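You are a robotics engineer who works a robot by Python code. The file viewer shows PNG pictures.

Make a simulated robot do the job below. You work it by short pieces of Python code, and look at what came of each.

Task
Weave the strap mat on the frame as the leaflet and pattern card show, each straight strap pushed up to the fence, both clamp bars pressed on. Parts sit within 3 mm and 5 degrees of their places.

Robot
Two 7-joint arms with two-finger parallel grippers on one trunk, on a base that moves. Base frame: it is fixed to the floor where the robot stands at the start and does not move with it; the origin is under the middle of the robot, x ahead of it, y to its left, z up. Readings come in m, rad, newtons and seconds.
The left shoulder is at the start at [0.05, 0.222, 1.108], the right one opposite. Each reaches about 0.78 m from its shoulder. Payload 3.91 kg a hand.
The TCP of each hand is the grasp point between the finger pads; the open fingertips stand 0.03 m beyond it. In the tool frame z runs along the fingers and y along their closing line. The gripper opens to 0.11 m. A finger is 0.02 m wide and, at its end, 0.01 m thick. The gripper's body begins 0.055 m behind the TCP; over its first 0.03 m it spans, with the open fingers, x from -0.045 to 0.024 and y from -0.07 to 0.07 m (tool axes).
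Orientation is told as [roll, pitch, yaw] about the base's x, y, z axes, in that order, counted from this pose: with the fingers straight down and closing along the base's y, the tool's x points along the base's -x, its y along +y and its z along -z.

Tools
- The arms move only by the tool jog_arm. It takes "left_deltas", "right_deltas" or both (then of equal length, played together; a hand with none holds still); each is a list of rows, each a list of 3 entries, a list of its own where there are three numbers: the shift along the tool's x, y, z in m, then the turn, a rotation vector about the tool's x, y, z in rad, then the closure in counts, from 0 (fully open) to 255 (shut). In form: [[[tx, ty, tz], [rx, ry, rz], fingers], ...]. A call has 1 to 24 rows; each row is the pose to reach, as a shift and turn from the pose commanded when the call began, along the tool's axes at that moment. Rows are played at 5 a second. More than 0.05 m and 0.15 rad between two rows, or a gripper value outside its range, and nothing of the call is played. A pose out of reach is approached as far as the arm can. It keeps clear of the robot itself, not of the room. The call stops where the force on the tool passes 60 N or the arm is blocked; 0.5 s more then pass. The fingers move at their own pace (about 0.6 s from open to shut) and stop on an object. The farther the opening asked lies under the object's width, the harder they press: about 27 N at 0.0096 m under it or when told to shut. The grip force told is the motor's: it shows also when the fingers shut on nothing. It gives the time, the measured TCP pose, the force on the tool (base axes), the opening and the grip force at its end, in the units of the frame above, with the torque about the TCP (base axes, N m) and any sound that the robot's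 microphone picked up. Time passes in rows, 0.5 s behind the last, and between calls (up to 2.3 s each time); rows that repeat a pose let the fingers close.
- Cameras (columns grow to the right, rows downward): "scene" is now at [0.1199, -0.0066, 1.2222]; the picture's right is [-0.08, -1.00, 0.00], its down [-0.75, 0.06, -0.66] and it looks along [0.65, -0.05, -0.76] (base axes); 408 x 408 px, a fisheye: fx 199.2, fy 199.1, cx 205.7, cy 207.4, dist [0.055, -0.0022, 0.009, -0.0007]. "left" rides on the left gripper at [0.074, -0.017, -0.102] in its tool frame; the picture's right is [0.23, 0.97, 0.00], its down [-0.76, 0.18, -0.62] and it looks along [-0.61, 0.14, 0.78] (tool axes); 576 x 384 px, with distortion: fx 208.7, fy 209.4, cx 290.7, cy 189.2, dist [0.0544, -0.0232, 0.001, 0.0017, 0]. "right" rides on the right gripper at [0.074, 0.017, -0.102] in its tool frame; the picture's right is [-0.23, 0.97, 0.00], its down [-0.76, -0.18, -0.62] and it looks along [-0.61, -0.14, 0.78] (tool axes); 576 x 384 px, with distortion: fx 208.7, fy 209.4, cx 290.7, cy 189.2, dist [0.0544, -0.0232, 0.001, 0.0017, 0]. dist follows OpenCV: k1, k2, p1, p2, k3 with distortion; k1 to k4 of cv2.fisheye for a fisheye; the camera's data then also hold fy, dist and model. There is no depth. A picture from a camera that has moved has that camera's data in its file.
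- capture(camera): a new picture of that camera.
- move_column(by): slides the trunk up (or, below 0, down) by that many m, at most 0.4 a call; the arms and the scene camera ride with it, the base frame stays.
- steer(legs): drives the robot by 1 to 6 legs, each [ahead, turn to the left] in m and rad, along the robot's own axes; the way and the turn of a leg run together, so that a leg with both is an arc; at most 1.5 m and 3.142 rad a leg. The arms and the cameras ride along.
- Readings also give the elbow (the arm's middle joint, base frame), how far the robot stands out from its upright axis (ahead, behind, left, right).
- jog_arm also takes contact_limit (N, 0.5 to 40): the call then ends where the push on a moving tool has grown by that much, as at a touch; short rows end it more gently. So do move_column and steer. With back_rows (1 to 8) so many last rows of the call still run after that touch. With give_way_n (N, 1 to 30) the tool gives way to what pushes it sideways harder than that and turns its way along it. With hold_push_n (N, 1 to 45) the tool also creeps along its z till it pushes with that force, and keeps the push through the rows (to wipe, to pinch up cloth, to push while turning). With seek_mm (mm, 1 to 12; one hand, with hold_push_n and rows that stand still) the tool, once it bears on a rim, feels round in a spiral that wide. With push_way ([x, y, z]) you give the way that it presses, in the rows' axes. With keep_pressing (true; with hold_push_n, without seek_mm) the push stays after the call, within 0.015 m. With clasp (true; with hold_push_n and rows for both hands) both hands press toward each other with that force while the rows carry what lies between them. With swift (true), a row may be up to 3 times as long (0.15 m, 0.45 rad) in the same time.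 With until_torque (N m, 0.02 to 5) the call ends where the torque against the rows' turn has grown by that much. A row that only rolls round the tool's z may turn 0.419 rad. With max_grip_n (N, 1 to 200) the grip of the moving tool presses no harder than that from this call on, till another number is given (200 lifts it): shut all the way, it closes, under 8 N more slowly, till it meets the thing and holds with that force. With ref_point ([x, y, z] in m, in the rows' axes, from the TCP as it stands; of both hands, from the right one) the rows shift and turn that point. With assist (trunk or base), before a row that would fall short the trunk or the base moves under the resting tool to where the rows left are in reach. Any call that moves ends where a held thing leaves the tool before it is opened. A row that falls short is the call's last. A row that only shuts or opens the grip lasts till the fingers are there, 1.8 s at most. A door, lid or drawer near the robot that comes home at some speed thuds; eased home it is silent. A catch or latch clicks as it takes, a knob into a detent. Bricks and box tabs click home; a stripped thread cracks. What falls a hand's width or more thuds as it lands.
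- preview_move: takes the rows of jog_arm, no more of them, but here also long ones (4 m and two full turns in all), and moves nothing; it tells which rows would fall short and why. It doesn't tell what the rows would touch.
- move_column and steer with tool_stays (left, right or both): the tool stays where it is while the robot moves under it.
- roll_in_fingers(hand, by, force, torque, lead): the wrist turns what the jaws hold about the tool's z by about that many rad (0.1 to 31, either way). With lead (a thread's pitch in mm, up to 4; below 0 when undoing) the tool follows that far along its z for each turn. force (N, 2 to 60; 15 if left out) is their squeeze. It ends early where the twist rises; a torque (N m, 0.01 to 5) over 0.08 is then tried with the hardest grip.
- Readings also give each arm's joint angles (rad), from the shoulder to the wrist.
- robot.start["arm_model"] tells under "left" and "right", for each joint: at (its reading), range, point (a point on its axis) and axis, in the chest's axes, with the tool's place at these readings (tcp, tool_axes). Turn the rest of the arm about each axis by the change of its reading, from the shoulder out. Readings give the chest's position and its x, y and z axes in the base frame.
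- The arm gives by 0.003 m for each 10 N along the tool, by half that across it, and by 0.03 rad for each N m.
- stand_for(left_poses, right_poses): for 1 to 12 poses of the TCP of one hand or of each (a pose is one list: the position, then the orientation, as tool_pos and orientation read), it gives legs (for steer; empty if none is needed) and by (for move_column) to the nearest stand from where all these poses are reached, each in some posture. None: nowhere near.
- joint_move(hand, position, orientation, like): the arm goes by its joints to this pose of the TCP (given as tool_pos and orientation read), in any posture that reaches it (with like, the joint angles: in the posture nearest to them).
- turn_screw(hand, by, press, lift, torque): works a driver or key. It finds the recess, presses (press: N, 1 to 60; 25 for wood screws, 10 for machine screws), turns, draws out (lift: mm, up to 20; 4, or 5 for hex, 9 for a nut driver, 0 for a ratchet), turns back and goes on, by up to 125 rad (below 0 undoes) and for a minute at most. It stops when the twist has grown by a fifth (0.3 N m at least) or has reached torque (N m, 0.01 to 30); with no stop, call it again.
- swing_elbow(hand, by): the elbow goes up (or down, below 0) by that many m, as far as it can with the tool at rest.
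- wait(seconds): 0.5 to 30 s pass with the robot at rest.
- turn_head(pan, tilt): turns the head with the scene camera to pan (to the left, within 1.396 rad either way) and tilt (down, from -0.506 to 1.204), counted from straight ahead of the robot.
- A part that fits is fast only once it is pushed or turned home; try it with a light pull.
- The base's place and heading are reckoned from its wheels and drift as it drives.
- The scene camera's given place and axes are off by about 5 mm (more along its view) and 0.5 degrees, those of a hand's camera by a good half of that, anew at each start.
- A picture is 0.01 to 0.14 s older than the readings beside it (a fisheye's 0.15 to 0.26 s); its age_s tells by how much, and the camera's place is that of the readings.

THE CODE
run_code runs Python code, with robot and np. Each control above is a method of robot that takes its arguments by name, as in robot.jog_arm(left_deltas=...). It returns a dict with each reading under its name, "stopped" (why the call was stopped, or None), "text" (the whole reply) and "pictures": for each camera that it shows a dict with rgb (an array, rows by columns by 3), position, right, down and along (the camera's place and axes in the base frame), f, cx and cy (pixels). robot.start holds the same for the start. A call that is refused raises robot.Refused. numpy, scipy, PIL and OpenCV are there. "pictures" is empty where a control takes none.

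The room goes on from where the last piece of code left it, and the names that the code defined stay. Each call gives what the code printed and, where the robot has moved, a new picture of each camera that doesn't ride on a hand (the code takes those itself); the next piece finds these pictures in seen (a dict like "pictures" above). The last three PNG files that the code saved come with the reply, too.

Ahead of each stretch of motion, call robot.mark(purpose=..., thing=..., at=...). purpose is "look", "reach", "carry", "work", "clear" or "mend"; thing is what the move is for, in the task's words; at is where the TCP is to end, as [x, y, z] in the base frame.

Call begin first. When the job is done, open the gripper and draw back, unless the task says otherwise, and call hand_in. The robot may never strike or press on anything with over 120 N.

Request:
begin()

```text
The code runs in /workdir/runs/start0.
time: 0.0
left_tool_pos: [0.4584, 0.0689, 1.1169]
left_orientation: [0.001, 0.001, 0.002]
left_contact_force: [0.3, -1.1, 0.1]
left_torque: [-0.02, -0.02, -0.02]
left_opening: 0.11
left_grip_force: 0.0
left_joint angles: [2.107, 0.337, -1.698, 1.363, -1.087, 1.728, -2.108]
left_elbow: [0.2985, 0.301, 1.2522]
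right_tool_pos: [0.3152, -0.2513, 1.04]
right_orientation: [-0.002, 0.0, 0.0]
right_contact_force: [1.1, 0.8, 0.7]
right_torque: [0.01, -0.01, -0.03]
right_opening: 0.1101
right_grip_force: 0.1
right_joint angles: [1.452, 1.112, -0.942, 2.231, -1.276, 2.011, -1.972]
right_elbow: [0.1974, -0.4822, 1.1033]
trunk travel left (down, up): [-0.35, 0.132]
robot x, y, heading: [0.002, 0.0012, 0.006]
stands out: [0.506, 0.293, 0.367, 0.551]
chest position: [0.0023, -0.0012, 1.1082]
chest axes: [[1.0, 0.0, 0.0], [0.0, 1.0, 0.0], [0.0, 0.0, 1.0]]
head pan, tilt: [-0.082, 0.857]
at 0 s; pictures: scene
```

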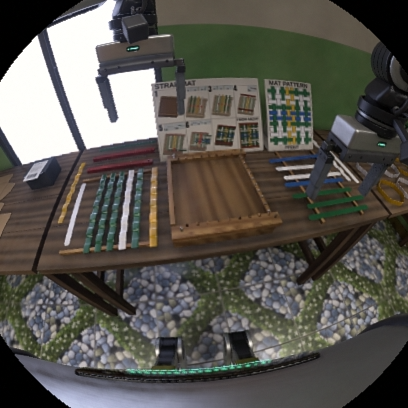

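```python
import numpy as np, cv2
from PIL import Image
print(robot.start.keys())
def save(p,name,scale=1,crop=None):
    a=p['rgb'] if isinstance(p,dict) else p
    if crop is not None:
        x0,y0,x1,y1=crop; a=a[y0:y1,x0:x1]
    if scale!=1: a=cv2.resize(a,None,fx=scale,fy=scale,interpolation=cv2.INTER_CUBIC)
    Image.fromarray(a).save(name)
S0=robot.capture(camera='scene'); L0=robot.capture(camera='left'); R0=robot.capture(camera='right')
print(S0.keys()); print({k:v for k,v in S0['pictures']['scene'].items() if k!='rgb'})
print({k:v for k,v in L0['pictures']['left'].items() if k!='rgb'})
save(S0['pictures']['scene'],'s0.png',3)
save(L0['pictures']['left'],'l0.png',2)
save(R0['pictures']['right'],'r0.png',2)
print(robot.start['arm_model'])
print(robot.start['text'])
```

```text
dict_keys(['stopped', 'text', 'time', 'left_tool_pos', 'left_orientation', 'left_contact_force', 'left_torque', 'left_opening', 'left_grip_force', 'left_joint angles', 'left_elbow', 'right_tool_pos', 'right_orientation', 'right_contact_force', 'right_torque', 'right_opening', 'right_grip_force', 'right_joint angles', 'right_elbow', 'trunk travel left (down, up)', 'robot x, y, heading', 'stands out', 'chest position', 'chest axes', 'head pan, tilt', 'pictures', 'arm_model'])
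dict_keys(['stopped', 'text', 'taken', 'pictures'])
{'position': array([ 0.1199, -0.0066,  1.2222]), 'right': array([-0.0825, -0.9966,  0.    ]), 'down': array([-0.7528,  0.0623, -0.6553]), 'along': array([ 0.6531, -0.0541, -0.7554]), 'f': 199.2, 'cx': 205.7, 'cy': 207.4, 'fy': 199.1, 'dist': array([ 0.055 , -0.0022,  0.009 , -0.0007]), 'model': 'fisheye', 'age_s': 0.247}
{'position': array([0.3833, 0.0499, 1.2195]), 'right': array([-0.2284,  0.9735, -0.0017]), 'down': array([0.7614, 0.1797, 0.623 ]), 'along': array([ 0.6068,  0.141 , -0.7822]), 'f': 208.7, 'cx': 290.7, 'cy': 189.2, 'fy': 209.4, 'dist': array([ 0.0544, -0.0232,  0.001 ,  0.0017,  0.    ]), 'model': 'radial', 'age_s': 0.026}
{'left': {'at': [2.10749, 0.33685, -1.69838, 1.3624, -1.08647, 1.72753, -2.10836], 'range': [[-1.15192, 2.96706], [-0.40143, 2.56563], [-2.56563, 2.56563], [0.03491, 2.51327], [-2.86234, 2.86234], [-2.00713, 2.00713], [-3.00197, 3.00197]], 'point': [[0.05, 0.1578, 0.0], [0.05, 0.2222, 0.0], [0.1224, 0.2518, 0.0431], [0.2983, 0.3019, 0.1448], [0.3595, 0.2341, 0.1684], [0.4588, 0.0682, 0.1992], [0.4589, 0.0681, 0.1442]], 'axis': [[0.0, -1.0, 0.0], [-0.5112, 0.0, 0.8594], [-0.8111, -0.3305, -0.4825], [0.471, 0.12, -0.8739], [-0.5071, 0.8475, -0.1569], [0.8581, 0.5135, 0.0002], [-0.0007, 0.0006, 1.0]], 'slides': [False, False, False, False, False, False, False], 'tcp': [0.4589, 0.068, 0.0092], 'tool_axes': [[-1.0, -0.0018, -0.0007], [-0.0018, 1.0, -0.0006], [0.0007, -0.0006, -1.0]]}, 'right': {'at': [1.45159, 1.11125, -0.94265, 2.23105, -1.27636, 2.00992, -1.97257], 'range': [[-1.15192, 2.96706], [-0.40143, 2.56563], [-2.56563, 2.56563], [0.03491, 2.51327], [-2.86234, 2.86234], [-2.00713, 2.00713], [-3.00197, 3.00197]], 'point': [[0.05, -0.1578, 0.0], [0.05, -0.2222, 0.0], [0.0893, -0.3023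, -0.0047], [0.1968, -0.4818, -0.0058], [0.2461, -0.4148, 0.0387], [0.3154, -0.2516, 0.1219], [0.3154, -0.2516, 0.0669]], 'axis': [[0.0, -1.0, 0.0], [-0.1189, 0.0, -0.9929], [0.4403, -0.8963, -0.0528], [-0.4267, -0.2606, 0.866], [0.3539, 0.8331, 0.4251], [-0.9203, 0.3912, -0.0006], [0.0005, -0.0003, -1.0]], 'slides': [False, False, False, False, False, False, False], 'tcp': [0.3155, -0.2517, -0.0681], 'tool_axes': [[-1.0, 0.0003, -0.0005], [0.0003, 1.0, -0.0003], [0.0005, -0.0003, -1.0]]}}
time: 0.0
left_tool_pos: [0.4584, 0.0689, 1.1169]
left_orientation: [0.001, 0.001, 0.002]
left_contact_force: [0.3, -1.1, 0.1]
left_torque: [-0.02, -0.02, -0.02]
left_opening: 0.11
left_grip_force: 0.0
left_joint angles: [2.107, 0.337, -1.698, 1.363, -1.087, 1.728, -2.108]
left_elbow: [0.2985, 0.301, 1.2522]
right_tool_pos: [0.3152, -0.2513, 1.04]
right_orientation: [-0.002, 0.0, 0.0]
right_contact_force: [1.1, 0.8, 0.7]
right_torque: [0.01, -0.01, -0.03]
right_opening: 0.1101
right_grip_force: 0.1
right_joint angles: [1.452, 1.112, -0.942, 2.231, -1.276, 2.011, -1.972]
right_elbow: [0.1974, -0.4822, 1.1033]
trunk travel left (down, up): [-0.35, 0.132]
robot x, y, heading: [0.002, 0.0012, 0.006]
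stands out: [0.506, 0.293, 0.367, 0.551]
chest position: [0.0023, -0.0012, 1.1082]
chest axes: [[1.0, 0.0, 0.0], [0.0, 1.0, 0.0], [0.0, 0.0, 1.0]]
head pan, tilt: [-0.082, 0.857]
at 0 s; pictures: s0.png, l0.png, r0.png
```

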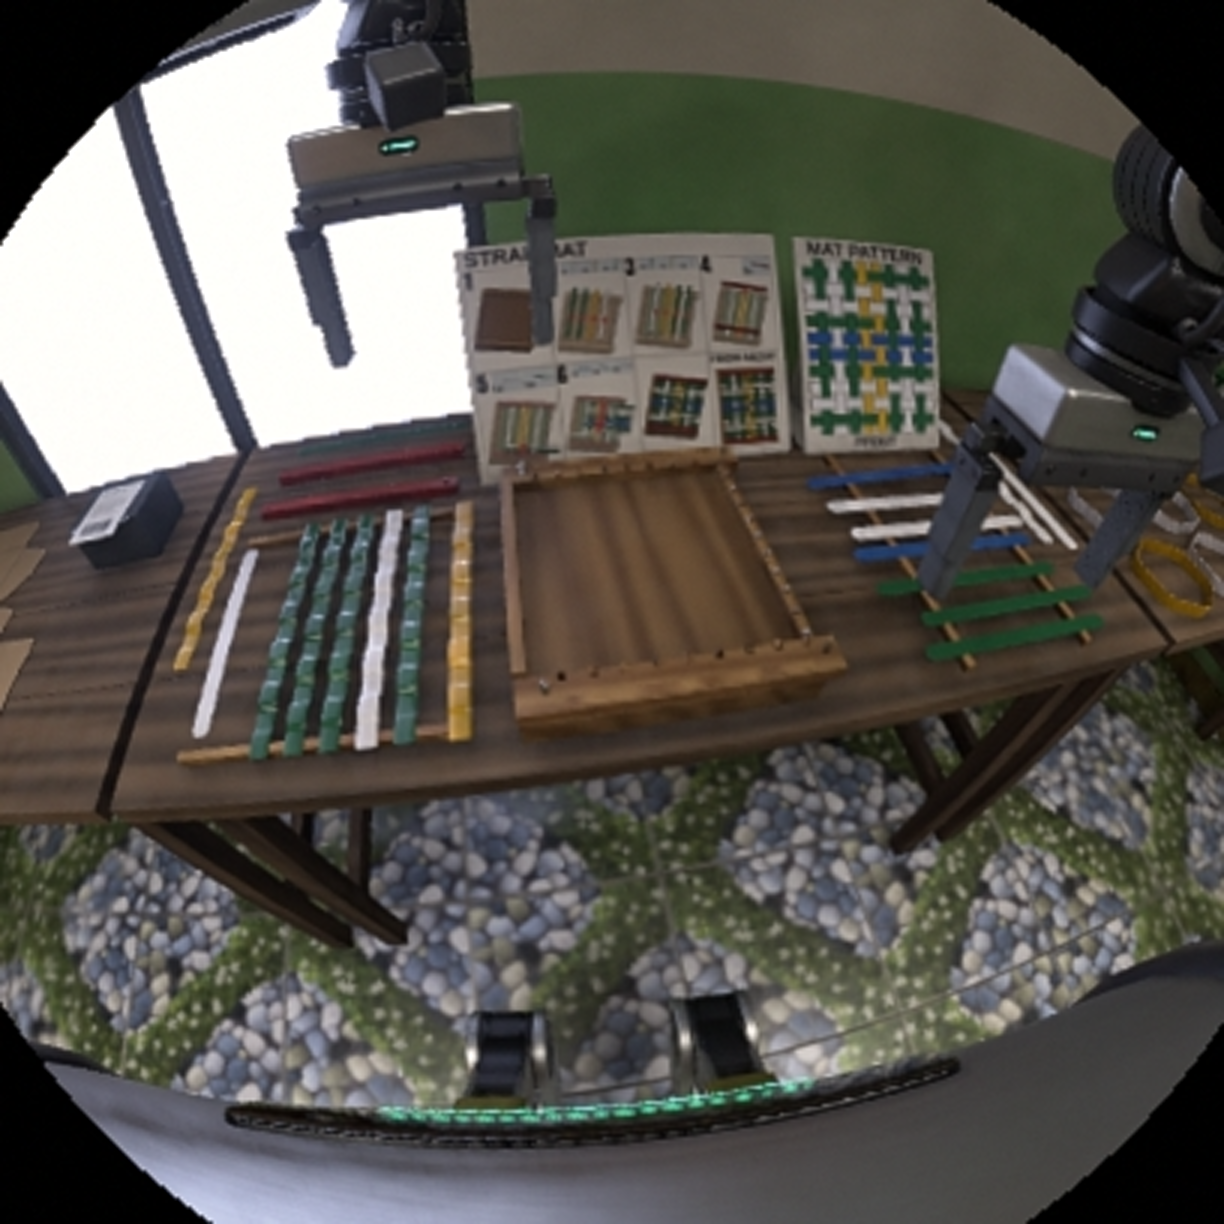

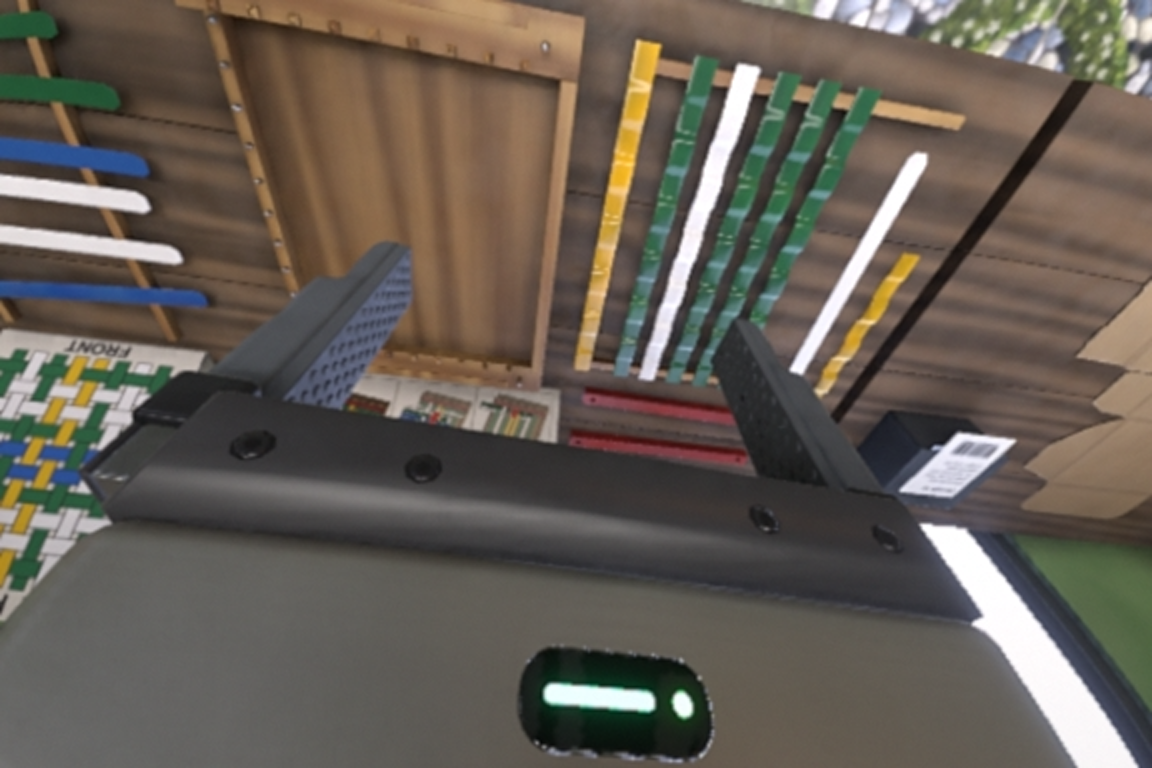

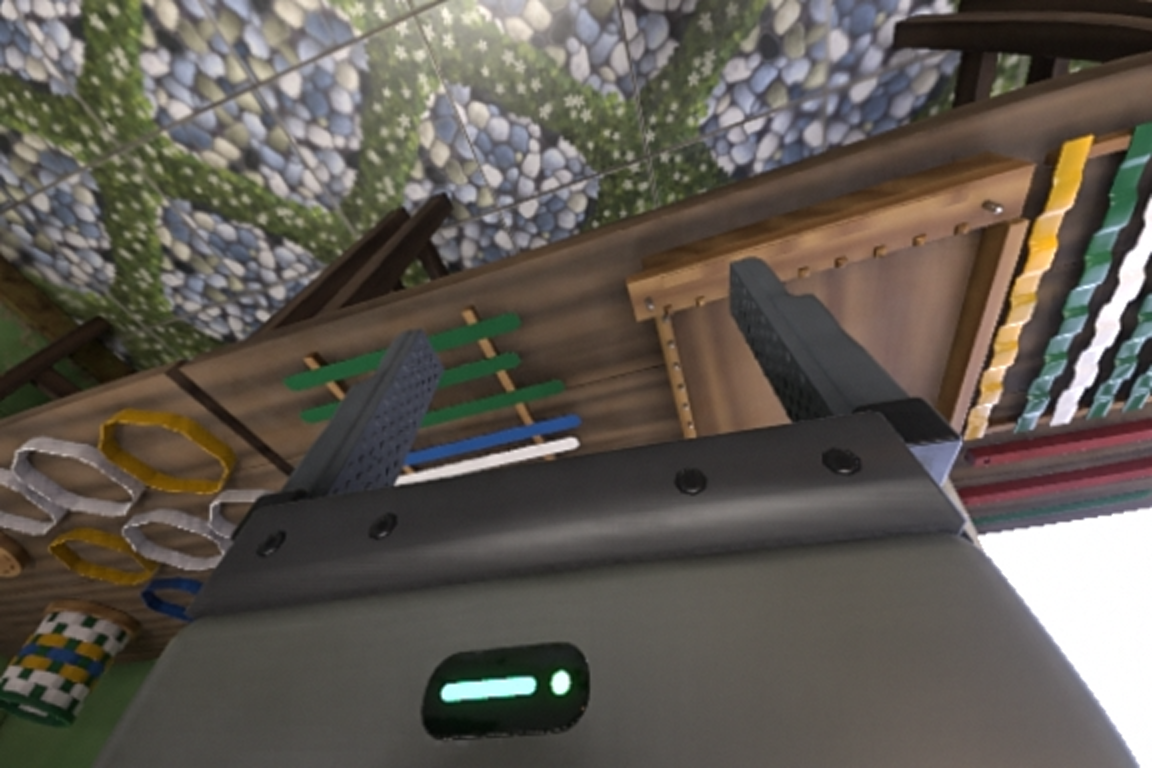

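```python
def cap(cam,n=1):
    ps=[robot.capture(camera=cam)['pictures'][cam] for i in range(n)]
    p=dict(ps[-1]); 
    p['rgbf']=np.mean([q['rgb'].astype(np.float32) for q in ps],0)
    p['rgb']=np.clip(p['rgbf']+0.5,0,255).astype(np.uint8)
    return p
S0=cap('scene',8); L0=cap('left',4); R0=cap('right',4)
save(S0,'a.png',10,(148,72,268,168))
save(S0,'b.png',10,(258,72,322,160))
save(S0,'c.png',5,(40,130,290,270))
```

```text
at 0 s; pictures: a.png, b.png, c.png
```

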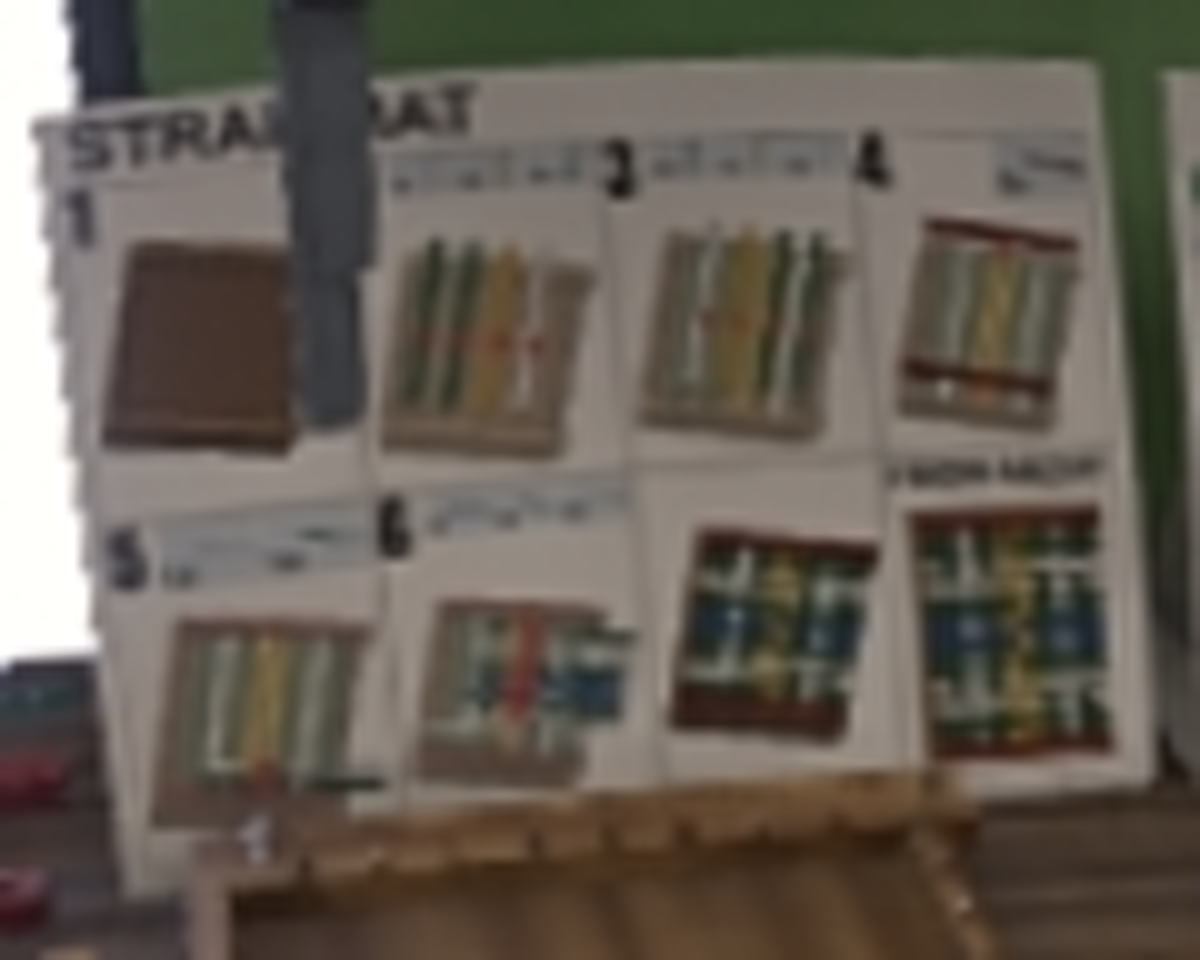

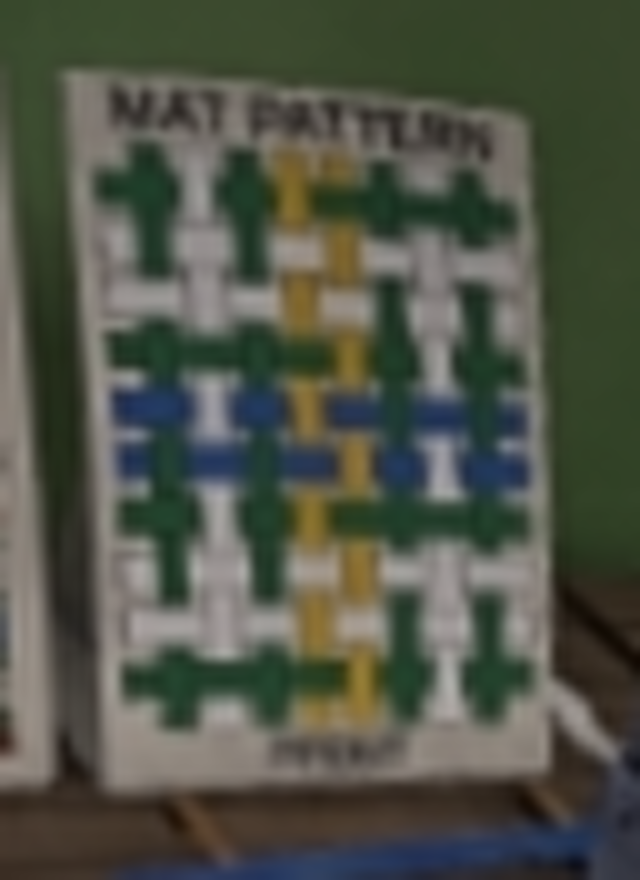

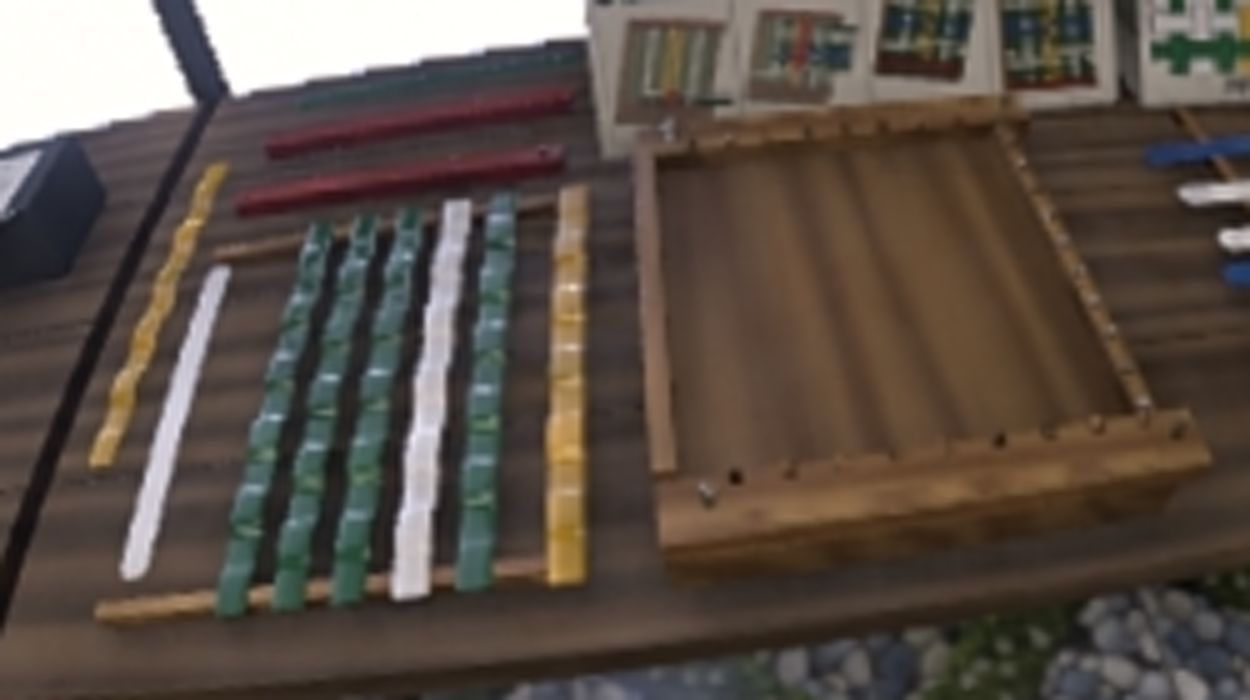

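```python
from scipy.spatial.transform import Rotation as Rot
from scipy.optimize import least_squares
np.set_printoptions(precision=4,suppress=True,linewidth=160)
def camR(p):
    M=np.array([p['right'],p['down'],p['along']],float)
    U,_,Vt=np.linalg.svd(M); return U@Vt
def proj(p,P):
    P=np.asarray(P,float); sh=P.shape[:-1]
    Q=(P.reshape(-1,3)-p['position'])@camR(p).T
    d=p['dist']
    if p['model']=='fisheye':
        r=np.hypot(Q[:,0],Q[:,1]); th=np.arctan2(r,Q[:,2])
        td=th*(1+d[0]*th**2+d[1]*th**4+d[2]*th**6+d[3]*th**8)
        s=td/np.maximum(r,1e-12); x=Q[:,0]*s; y=Q[:,1]*s
    else:
        z=np.maximum(Q[:,2],1e-6)
        a=Q[:,0]/z; b=Q[:,1]/z; r2=a*a+b*b
        k=1+d[0]*r2+d[1]*r2**2+d[4]*r2**3
        x=a*k+2*d[2]*a*b+d[3]*(r2+2*a*a); y=b*k+d[2]*(r2+2*b*b)+2*d[3]*a*b
        bad=(r2>3.6)|(Q[:,2]<=0); x=np.where(bad,-1e3,x); y=np.where(bad,-1e3,y)
    return np.stack([p['f']*x+p['cx'],p['fy']*y+p['cy']],-1).reshape(sh+(2,))
def ray(p,uv):
    uv=np.asarray(uv,float); d=p['dist']
    x=(uv[0]-p['cx'])/p['f']; y=(uv[1]-p['cy'])/p['fy']
    if p['model']=='fisheye':
        td=np.hypot(x,y); th=td
        for i in range(30): th=td/(1+d[0]*th**2+d[1]*th**4+d[2]*th**6+d[3]*th**8)
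        v=np.array([np.sin(th)*x/max(td,1e-12),np.sin(th)*y/max(td,1e-12),np.cos(th)])
    else:
        a,b=x,y
        for i in range(60):
            r2=a*a+b*b;k=1+d[0]*r2+d[1]*r2**2+d[4]*r2**3
            a,b=(x-(2*d[2]*a*b+d[3]*(r2+2*a*a)))/k,(y-(d[2]*(r2+2*b*b)+2*d[3]*a*b))/k
        v=np.array([a,b,1.]); v/=np.linalg.norm(v)
    return camR(p).T@v
def onz(p,uv,z):
    v=ray(p,uv); return p['position']+v*(z-p['position'][2])/v[2]
def tri(*obs):
    A=np.zeros((3,3));b=np.zeros(3)
    for p,uv in obs:
        v=ray(p,uv);M=np.eye(3)-np.outer(v,v);A+=M;b+=M@p['position']
    X=np.linalg.solve(A,b)
    return X,[np.round(proj(p,X)-np.array(uv),1).tolist() for p,uv in obs]
def u(x,y,s,c=(0,0)): return ((x+0.5)/s-0.5+c[0],(y+0.5)/s-0.5+c[1])
print('front left pin',tri((S0,u(545,686,3)),(L0,u(546,46,2)),(R0,u(993,208,2))))
print('front right pin',tri((S0,u(1180,431,5,(40,130))),(R0,u(650,305,2))))
print('back left pin',tri((S0,u(520,467,3)),(L0,u(519,383,2))))
print('yellow near',tri((S0,u(459,739,3)),(L0,u(648,42,2)),(R0,u(1078,138,2))))
print('yellow far',tri((S0,u(464,503,3)),(L0,u(582,369,2))))
print('rail end',tri((S0,u(180,758,3)),(L0,u(964,123,2))))
print('white loose near',tri((S0,u(200,736,3)),(L0,u(921,153,2))))
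print('yel loose near',tri((S0,u(181,668,3)),(L0,u(911,255,2))))
print('green tip',tri((S0,u(927,654,3)),(L0,u(57,26,2)),(R0,u(521,320,2))))
print('blue tip far',tri((S0,u(808,483,3)),(L0,u(207,299,2))))
print('bar end',tri((S0,u(458,485,3)),(L0,u(584,397,2))))
print('card bl',tri((S0,u(805,450,3)),(L0,u(207,352,2))))
print('leaflet bl',tri((S0,u(482,484,3)),(L0,u(560,390,2))))
```

```text
front left pin (array([0.3957, 0.0262, 0.8321]), [[1.2, -0.0], [0.6, 2.0], [1.9, -1.6]])
front right pin (array([ 0.4214, -0.2171,  0.8234]), [[-0.1, -0.4], [-0.3, -0.6]])
back left pin (array([0.7006, 0.0531, 0.8372]), [[1.5, -0.6], [2.3, -0.3]])
yellow near (array([0.3754, 0.1026, 0.7918]), [[1.4, -0.2], [1.3, 1.3], [1.3, -1.4]])
yellow far (array([0.6982, 0.1271, 0.7919]), [[1.0, -0.2], [1.5, -0.0]])
rail end (array([0.3659, 0.3891, 0.7825]), [[-0.0, -0.0], [-0.1, -0.0]])
white loose near (array([0.3944, 0.3773, 0.7753]), [[0.6, 0.1], [1.2, 0.1]])
yel loose near (array([0.4813, 0.4379, 0.7744]), [[0.5, 0.1], [1.0, 0.2]])
green tip (array([ 0.4517, -0.3563,  0.771 ]), [[-0.3, -2.6], [8.7, -10.0], [-3.6, 6.0]])
blue tip far (array([ 0.685 , -0.2875,  0.8099]), [[0.5, -0.5], [1.5, -0.4]])
bar end (array([0.7539, 0.1431, 0.78  ]), [[1.0, -0.2], [1.4, -0.0]])
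card bl (array([ 0.7605, -0.3088,  0.8092]), [[0.5, -0.5], [1.5, -0.5]])
leaflet bl (array([0.7422, 0.1083, 0.7874]), [[1.3, -0.4], [1.9, -0.1]])
at 0 s; pictures: none, as the robot has not moved
```

```python
def ortho(p,z,xr,yr,res=0.001,grid=0.05,interp=cv2.INTER_CUBIC):
    xs=np.arange(xr[1],xr[0],-res); ys=np.arange(yr[1],yr[0],-res)
    X,Y=np.meshgrid(xs,ys,indexing='ij')
    uv=proj(p,np.stack([X,Y,np.full_like(X,z)],-1)).astype(np.float32)
    im=cv2.remap(p['rgb'],uv[...,0],uv[...,1],interp)
    im=np.ascontiguousarray(im)
    if grid:
        for x in np.arange(np.ceil(xr[0]/grid)*grid,xr[1],grid):
            r=int(round((xr[1]-x)/res)); cv2.line(im,(0,r),(12,r),(255,255,0),1); cv2.putText(im,'%.3f'%x,(14,r+4),0,0.4,(255,255,0),1)
            for y in np.arange(np.ceil(yr[0]/grid)*grid,yr[1],grid):
                c=int(round((yr[1]-y)/res)); cv2.circle(im,(c,r),1,(255,0,255),-1)
        for y in np.arange(np.ceil(yr[0]/grid)*grid,yr[1],grid):
            c=int(round((yr[1]-y)/res)); cv2.line(im,(c,0),(c,12),(255,255,0),1); cv2.putText(im,'%.3f'%y,(c-18,24),0,0.4,(255,255,0),1)
    return im
save(ortho(S0,0.785,(0.25,0.95),(-0.8,0.6),0.001),'a.png')
save(ortho(L0,0.785,(0.3,0.9),(-0.4,0.6),0.0008),'b.png')
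save(ortho(R0,0.81,(0.3,0.9),(-0.8,0.3),0.0008),'c.png')
```

```text
at 0 s; pictures: a.png, b.png, c.png
```

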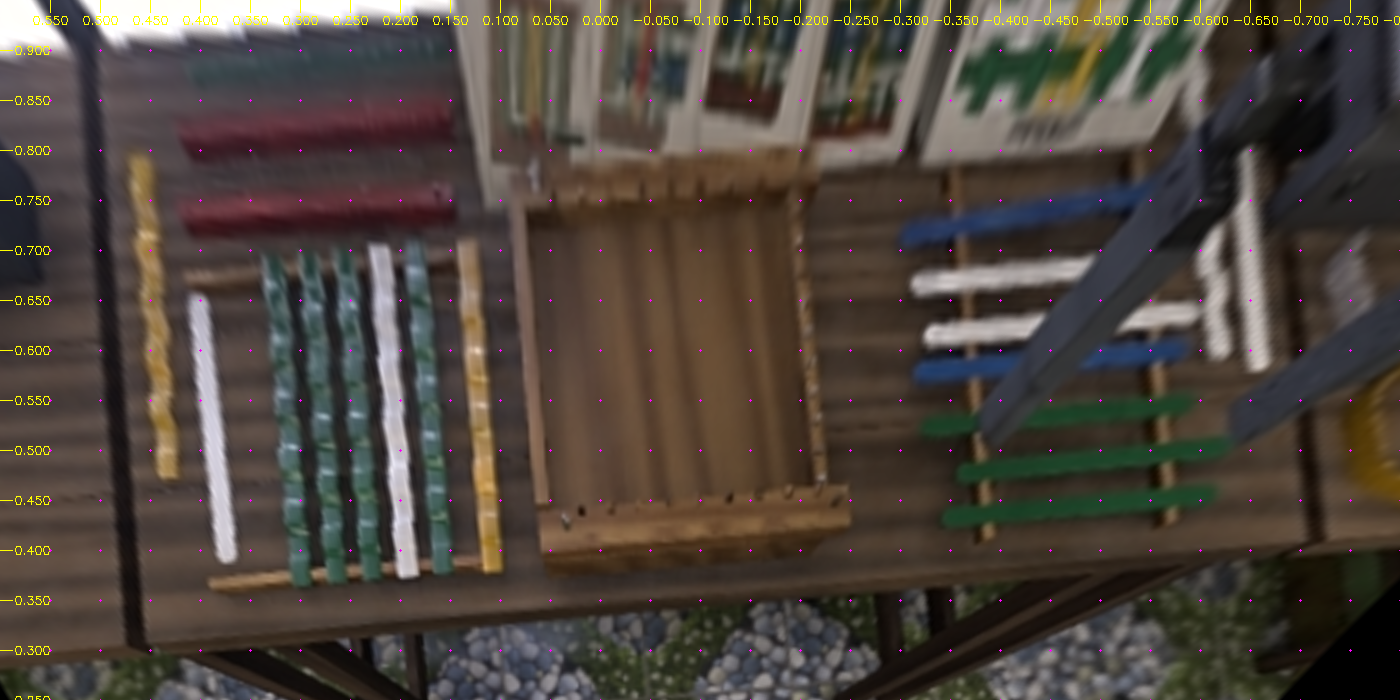

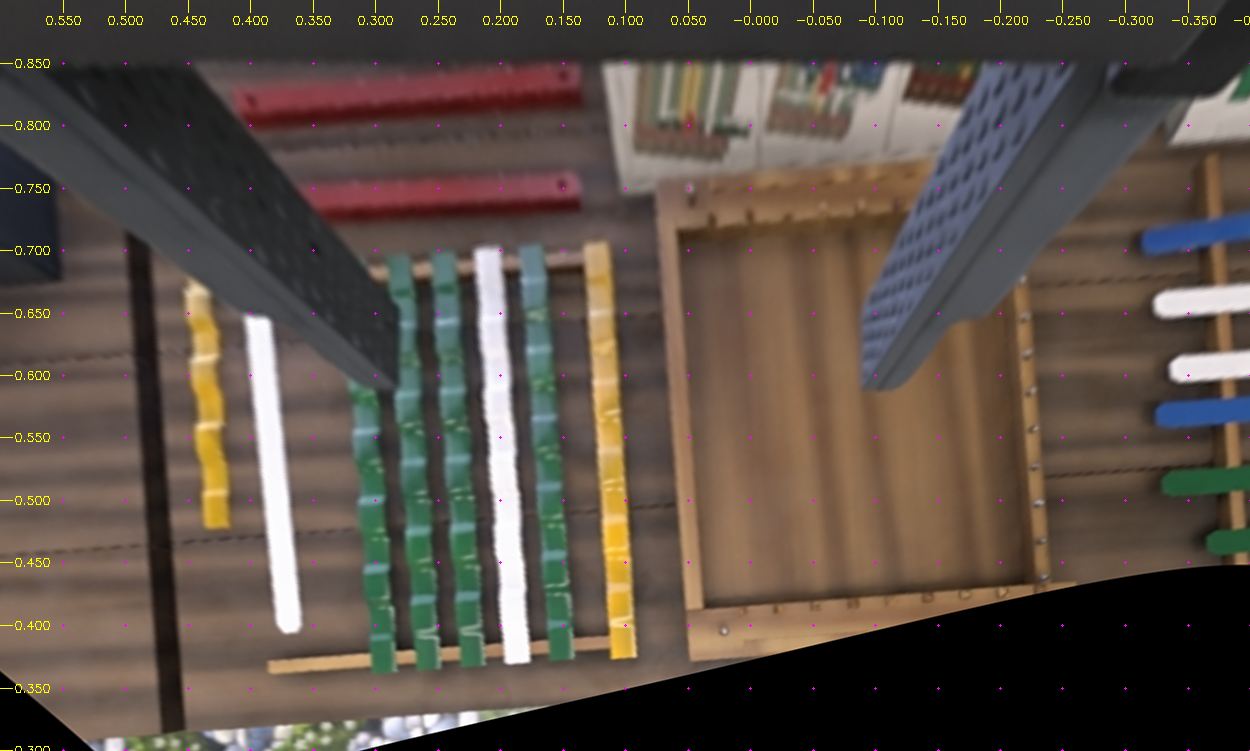

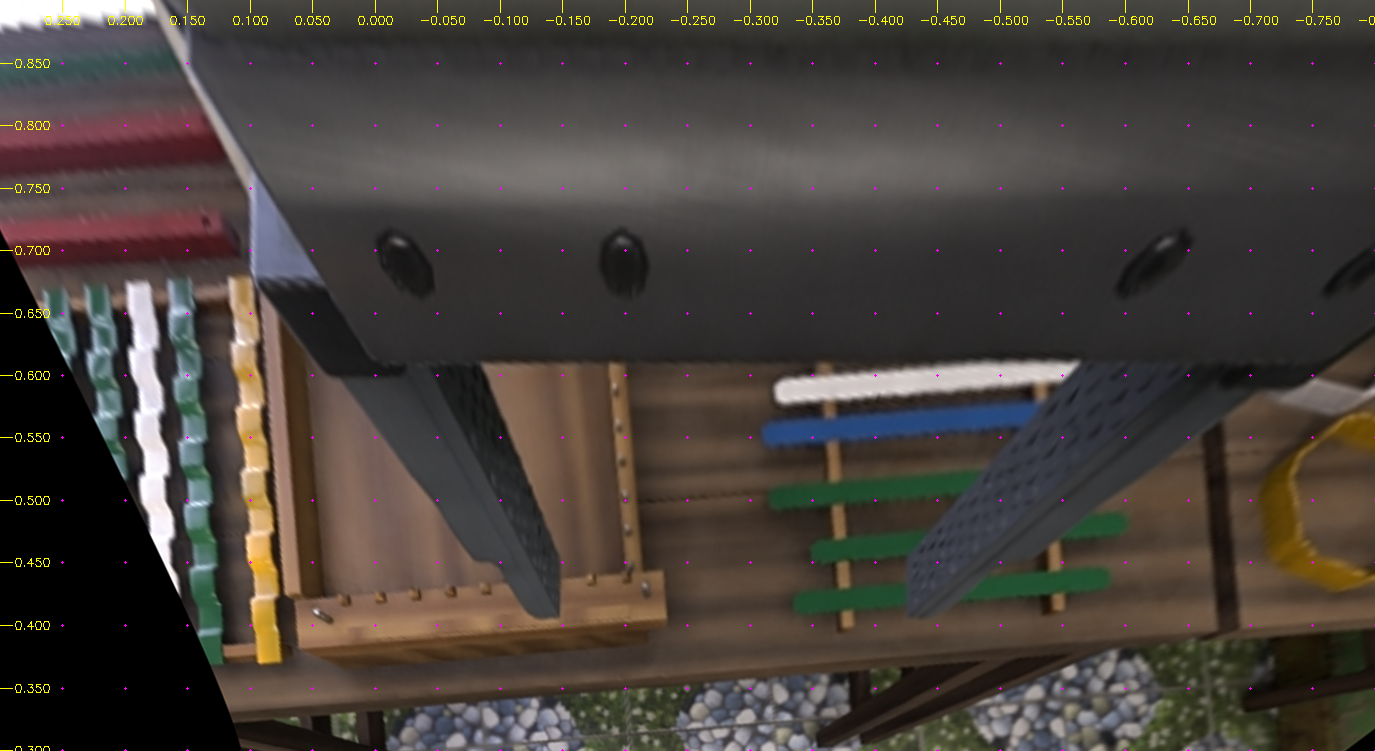

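```python
c=(148,72)
pts={'tl':u(35,122,10,c),'tr':u(1095,62,10,c),'br':u(1153,780,10,c),'bl':u(125,895,10,c)}
def leaf(x):
    o=np.array([x[0],x[1],0.78]); yaw,lean,w,h=x[2:]
    ex=np.array([np.sin(yaw),-np.cos(yaw),0]); n=np.array([np.cos(yaw),np.sin(yaw),0])
    ey=n*np.sin(lean)+np.array([0,0,1])*np.cos(lean)
    return o,ex,ey,w,h
def res(x):
    o,ex,ey,w,h=leaf(x)
    P={'bl':o,'br':o+ex*w,'tl':o+ey*h,'tr':o+ex*w+ey*h}
    return np.concatenate([proj(S0,P[k])-pts[k] for k in pts])
r=least_squares(res,[0.74,0.1,0.09,0.4,0.42,0.3]); print(r.x,r.fun)
LF=leaf(r.x); o,ex,ey,w,h=LF; print(o,o+ex*w+ey*h,o+ey*h)
c=(258,72)
pts={'tl':u(65,70,10,c),'tr':u(527,115,10,c),'br':u(550,775,10,c),'bl':u(103,795,10,c)}
r=least_squares(res,[0.78,-0.3,0.09,0.4,0.2,0.3]); print(r.x,r.fun); CF=leaf(r.x)
def plane_view(p,F,res=0.0004,m=0.01,ur=None,vr=None):
    o,ex,ey,w,h=F
    ur=ur or (-m,w+m); vr=vr or (-m,h+m)
    U,V=np.meshgrid(np.arange(ur[0],ur[1],res),np.arange(vr[1],vr[0],-res))
    uv=proj(p,o+U[...,None]*ex+V[...,None]*ey).astype(np.float32)
    return cv2.remap(p['rgb'],uv[...,0],uv[...,1],cv2.INTER_CUBIC)
save(plane_view(L0,CF),'a.png')
save(plane_view(L0,LF),'b.png')
save(L0,'c.png',5,(270,10,490,220))
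```

```text
[0.7512 0.1152 0.1207 0.5365 0.4218 0.301 ] [-0.3915 -0.4247 -0.0682  0.512   0.0541  0.0627  0.3282 -0.1085]
[0.7512 0.1152 0.78  ] [ 0.9547 -0.285   1.0387] [0.9039 0.1337 1.0387]
[ 0.7916 -0.3233  0.0981  0.5122  0.2326  0.3018] [-0.1981  0.0126  0.1561 -0.0061 -0.1611  0.0812  0.2024 -0.0815]
at 0 s; pictures: a.png, b.png, c.png
```

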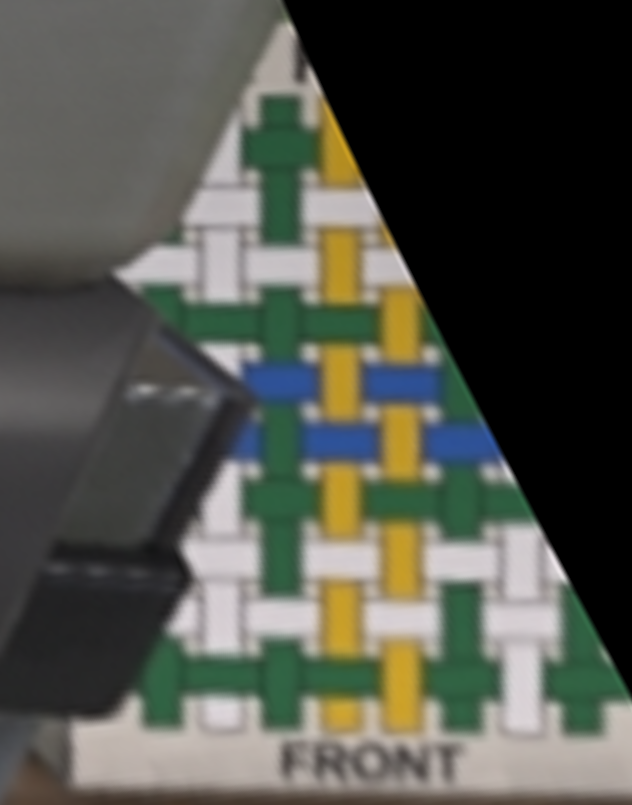

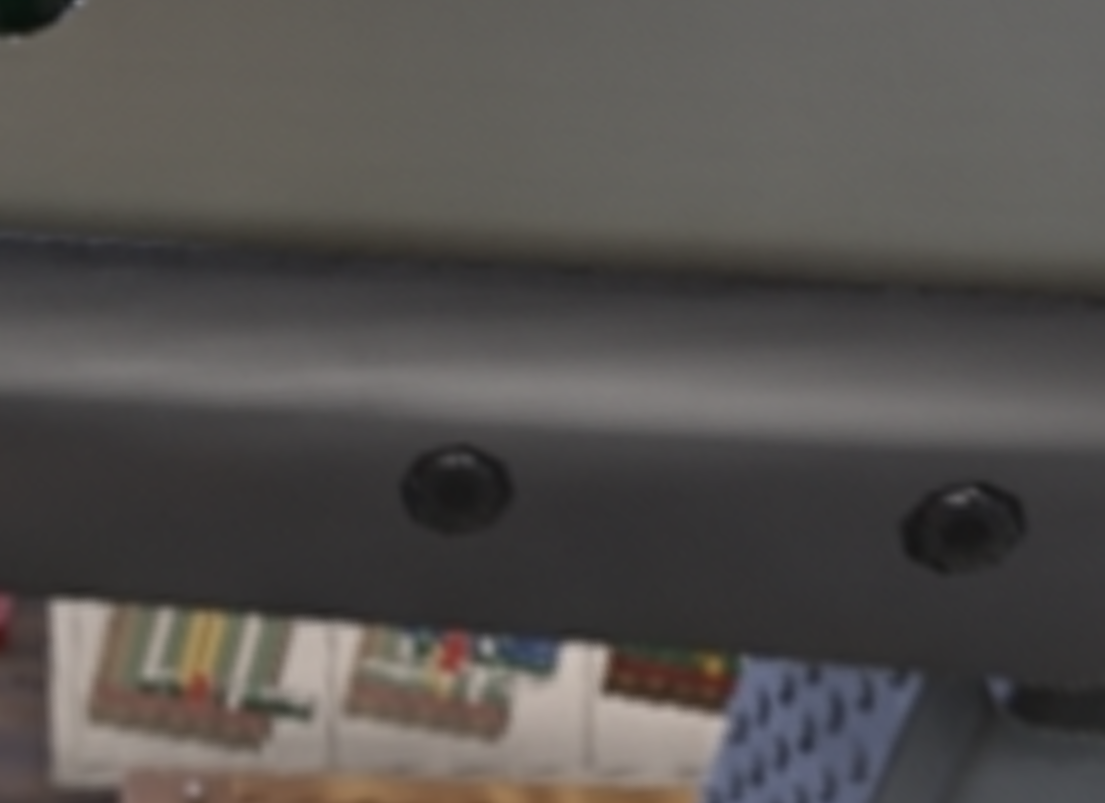

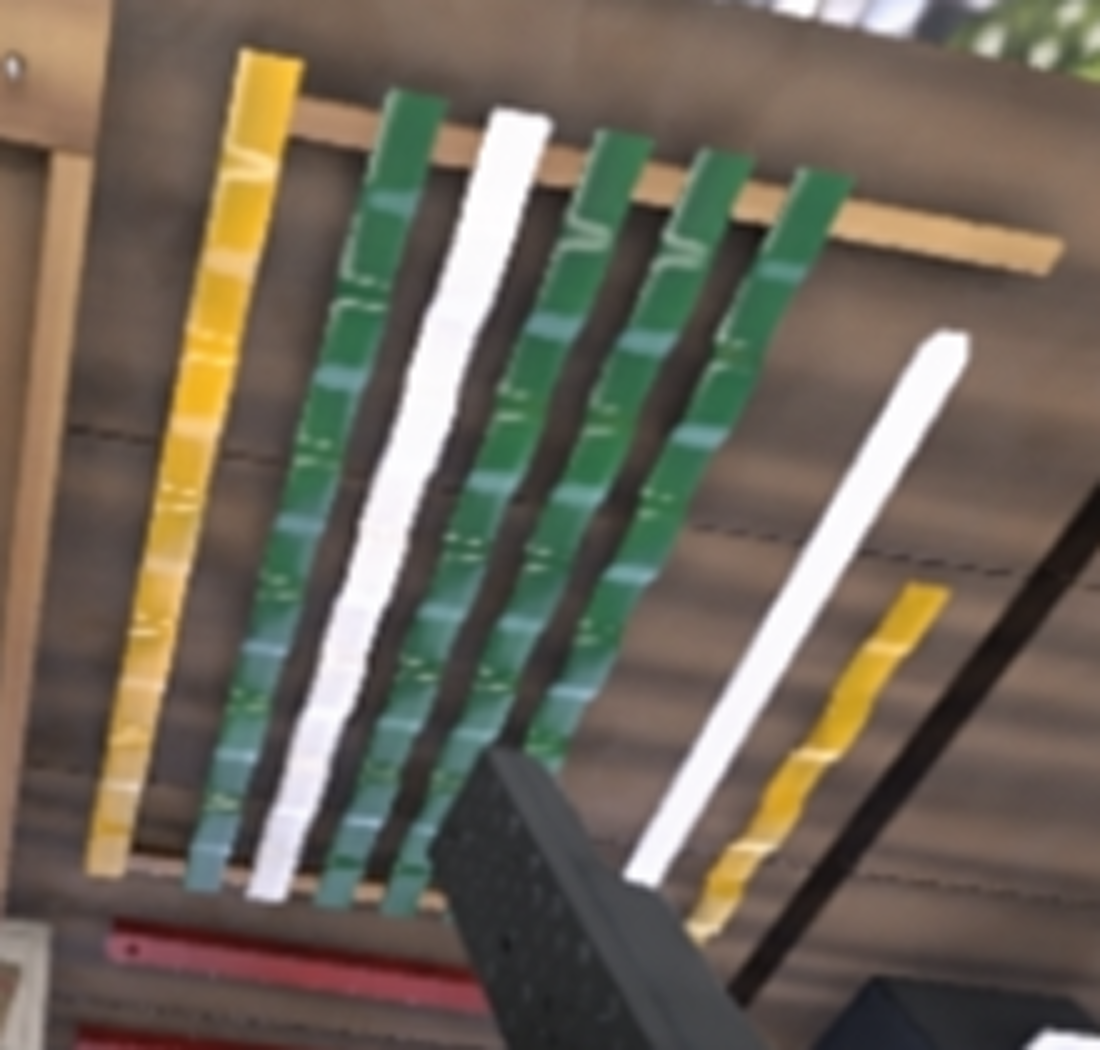

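```python
for n,uv in [('lf1',u(402,940,3)),('lf2',u(350,945,3)),('rf1',u(895,848,3)),('rf2',u(943,836,3)),('lf3',u(358,885,3))]:
    print(n,onz(S0,uv,0))
for n,uv in [('wl',u(505,1012,3)),('wr',u(715,995,3)),('wl2',u(505,1098,3))]:
    print(n,onz(S0,uv,0.05),onz(S0,uv,0.1))
for uv in [u(110,818,3),u(600,775,3),u(1165,655,3)]:
    print('edge',onz(S0,uv,0.77),onz(S0,uv,0.74))
for uv in [u(600,1120,3),u(600,1100,3)]:
    print('chest',onz(S0,uv,1.15),onz(S0,uv,1.1))
RD=np.diag([-1.,1,-1])
def Rof(o): return Rot.from_euler('xyz',o).as_matrix()@RD
def oriof(R): return Rot.from_matrix(R@RD).as_euler('xyz')
AM=robot.start['arm_model']
def fk(h,q,full=False):
    m=AM[h]; R=np.eye(3); t=np.zeros(3); pts=[]; axs=[]
    for i in range(7):
        a=np.array(m['axis'][i]); a=a/np.linalg.norm(a); p=np.array(m['point'][i])
        pts.append(R@p+t); axs.append(R@a)
        Ri=Rot.from_rotvec(a*(q[i]-m['at'][i])).as_matrix()
        t=R@(p-Ri@p)+t; R=R@Ri
    P=R@np.array(m['tcp'])+t; T=R@np.array(m['tool_axes']).T
    return (P,T,np.array(pts),np.array(axs)) if full else (P,T)
print(fk('left',robot.start['left_joint angles']), Rof(robot.start['left_orientation']))
# max wrist reach
for q4 in [0.035,0.2,0.4,0.6,1.0,2.0,2.5]:
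    q=list(AM['left']['at']); q[3]=q4; P,T,pts,axs=fk('left',q,True); print(q4,np.linalg.norm(pts[5]-pts[1]))
save(S0,'a.png',4,(60,230,350,408))
print(robot.stand_for(left_poses=[[0.54,0.11,0.80,0,0,0.09],[0.56,-0.185,0.83,0,0,0.09],[0.82,0.275,0.8,0,0,1.66]]))
```

```text
lf1 [0.37   0.4095 0.    ]
lf2 [0.356  0.5221 0.    ]
rf1 [ 0.4709 -0.6492  0.    ]
rf2 [ 0.4764 -0.778   0.    ]
lf3 [0.4871 0.5182 0.    ]
wl [0.2215 0.1903 0.05  ] [0.2172 0.1819 0.1   ]
wr [ 0.2234 -0.1926  0.05  ] [ 0.219  -0.1846  0.1   ]
wl2 [0.065  0.1943 0.05  ] [0.0673 0.1857 0.1   ]
edge [0.3051 0.4654 0.77  ] [0.3174 0.4967 0.74  ]
edge [ 0.3451 -0.0101  0.77  ] [ 0.3601 -0.0104  0.74  ]
edge [ 0.4029 -0.7103  0.77  ] [ 0.4217 -0.757   0.74  ]
chest [ 0.1137 -0.0042  1.15  ] [ 0.1094 -0.0025  1.1   ]
chest [ 0.1159 -0.0043  1.15  ] [ 0.1131 -0.0028  1.1   ]
(array([0.4588, 0.0681, 0.009 ]), array([[-1.    , -0.0017,  0.0005],
       [-0.0017,  1.    , -0.    ],
       [-0.0005, -0.    , -1.    ]])) [[-1.    -0.002 -0.001]
 [-0.002  1.     0.001]
 [ 0.001  0.001 -1.   ]]
0.035 0.5862065521160866
0.2 0.5866634834500096
0.4 0.581870282519817
0.6 0.5712648418353918
1.0 0.5330985529595993
2.0 0.3501381132761328
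2.5 0.22278310451087413
{'stopped': None, 'text': 'legs: [[0.15, 0.0], [0.0, -0.524]]\nby: -0.1', 'legs': [[0.15, 0.0], [0.0, -0.524]], 'by': -0.1, 'pictures': {}}
at 0 s; pictures: scene, a.png
```

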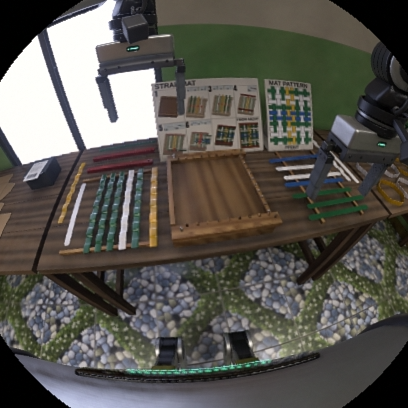

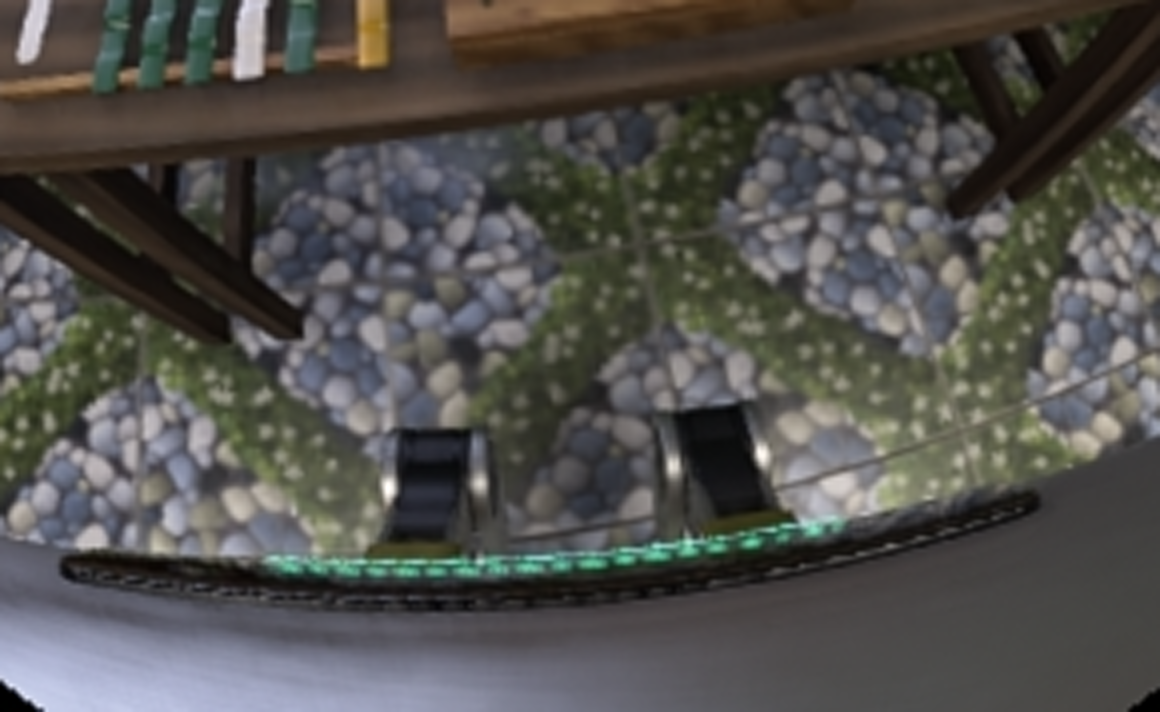

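```python
ST={'r':robot.start}
LOG=[]
def upd(r):
    ST['r']=r; return r
def meas(h):
    r=ST['r']; return np.array(r[h+'_tool_pos'],float),Rof(r[h+'_orientation'])
def brief(r,hs=('left','right')):
    print('t',r['time'],'stopped:',r['stopped'],'base',r.get('robot x, y, heading'),'chest',r.get('chest position'))
    for h in hs:
        print(' ',h,r[h+'_tool_pos'],r[h+'_orientation'],'F',r[h+'_contact_force'],'T',r[h+'_torque'],'open',r[h+'_opening'],'grip',r[h+'_grip_force'],'\n    q',r[h+'_joint angles'],'elbow',r[h+'_elbow'])
    known=('time','left_','right_','trunk travel','robot x','stands out','chest ','head pan')
    for l in r['text'].split('\n'):
        if not l.startswith(known): print('  >>',l)
robot.mark(purpose='reach',thing='weaving frame and straps',at=[0.663,0.069,1.117])
r=upd(robot.steer(legs=[[0.205,0.0]])); brief(r)
S1=cap('scene',6); L1=cap('left',3); R1=cap('right',3)
save(S1,'a.png',3); save(L1,'b.png',2); save(R1,'c.png',2)
```

```text
t 1.9 stopped: None base [0.2068, 0.0007, -0.004] chest [0.2051, 0.001, 1.1074]
  left [0.6655, 0.0683, 1.1169] [0.001, 0.001, 0.0] F [-0.6, 0.2, 0.0] T [-0.02, 0.0, 0.01] open 0.11 grip 0.1 
    q [2.107, 0.337, -1.698, 1.363, -1.087, 1.728, -2.108] elbow [0.5064, 0.3046, 1.2532]
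  right [0.522, -0.2516, 1.0399] [-0.002, 0.0, -0.002] F [0.2, 0.0, 0.9] T [-0.03, 0.01, 0.03] open 0.1101 grip 0.1 
    q [1.452, 1.112, -0.942, 2.231, -1.276, 2.011, -1.972] elbow [0.4021, -0.48, 1.1011]
at 2 s; pictures: scene, a.png, b.png, c.png
```

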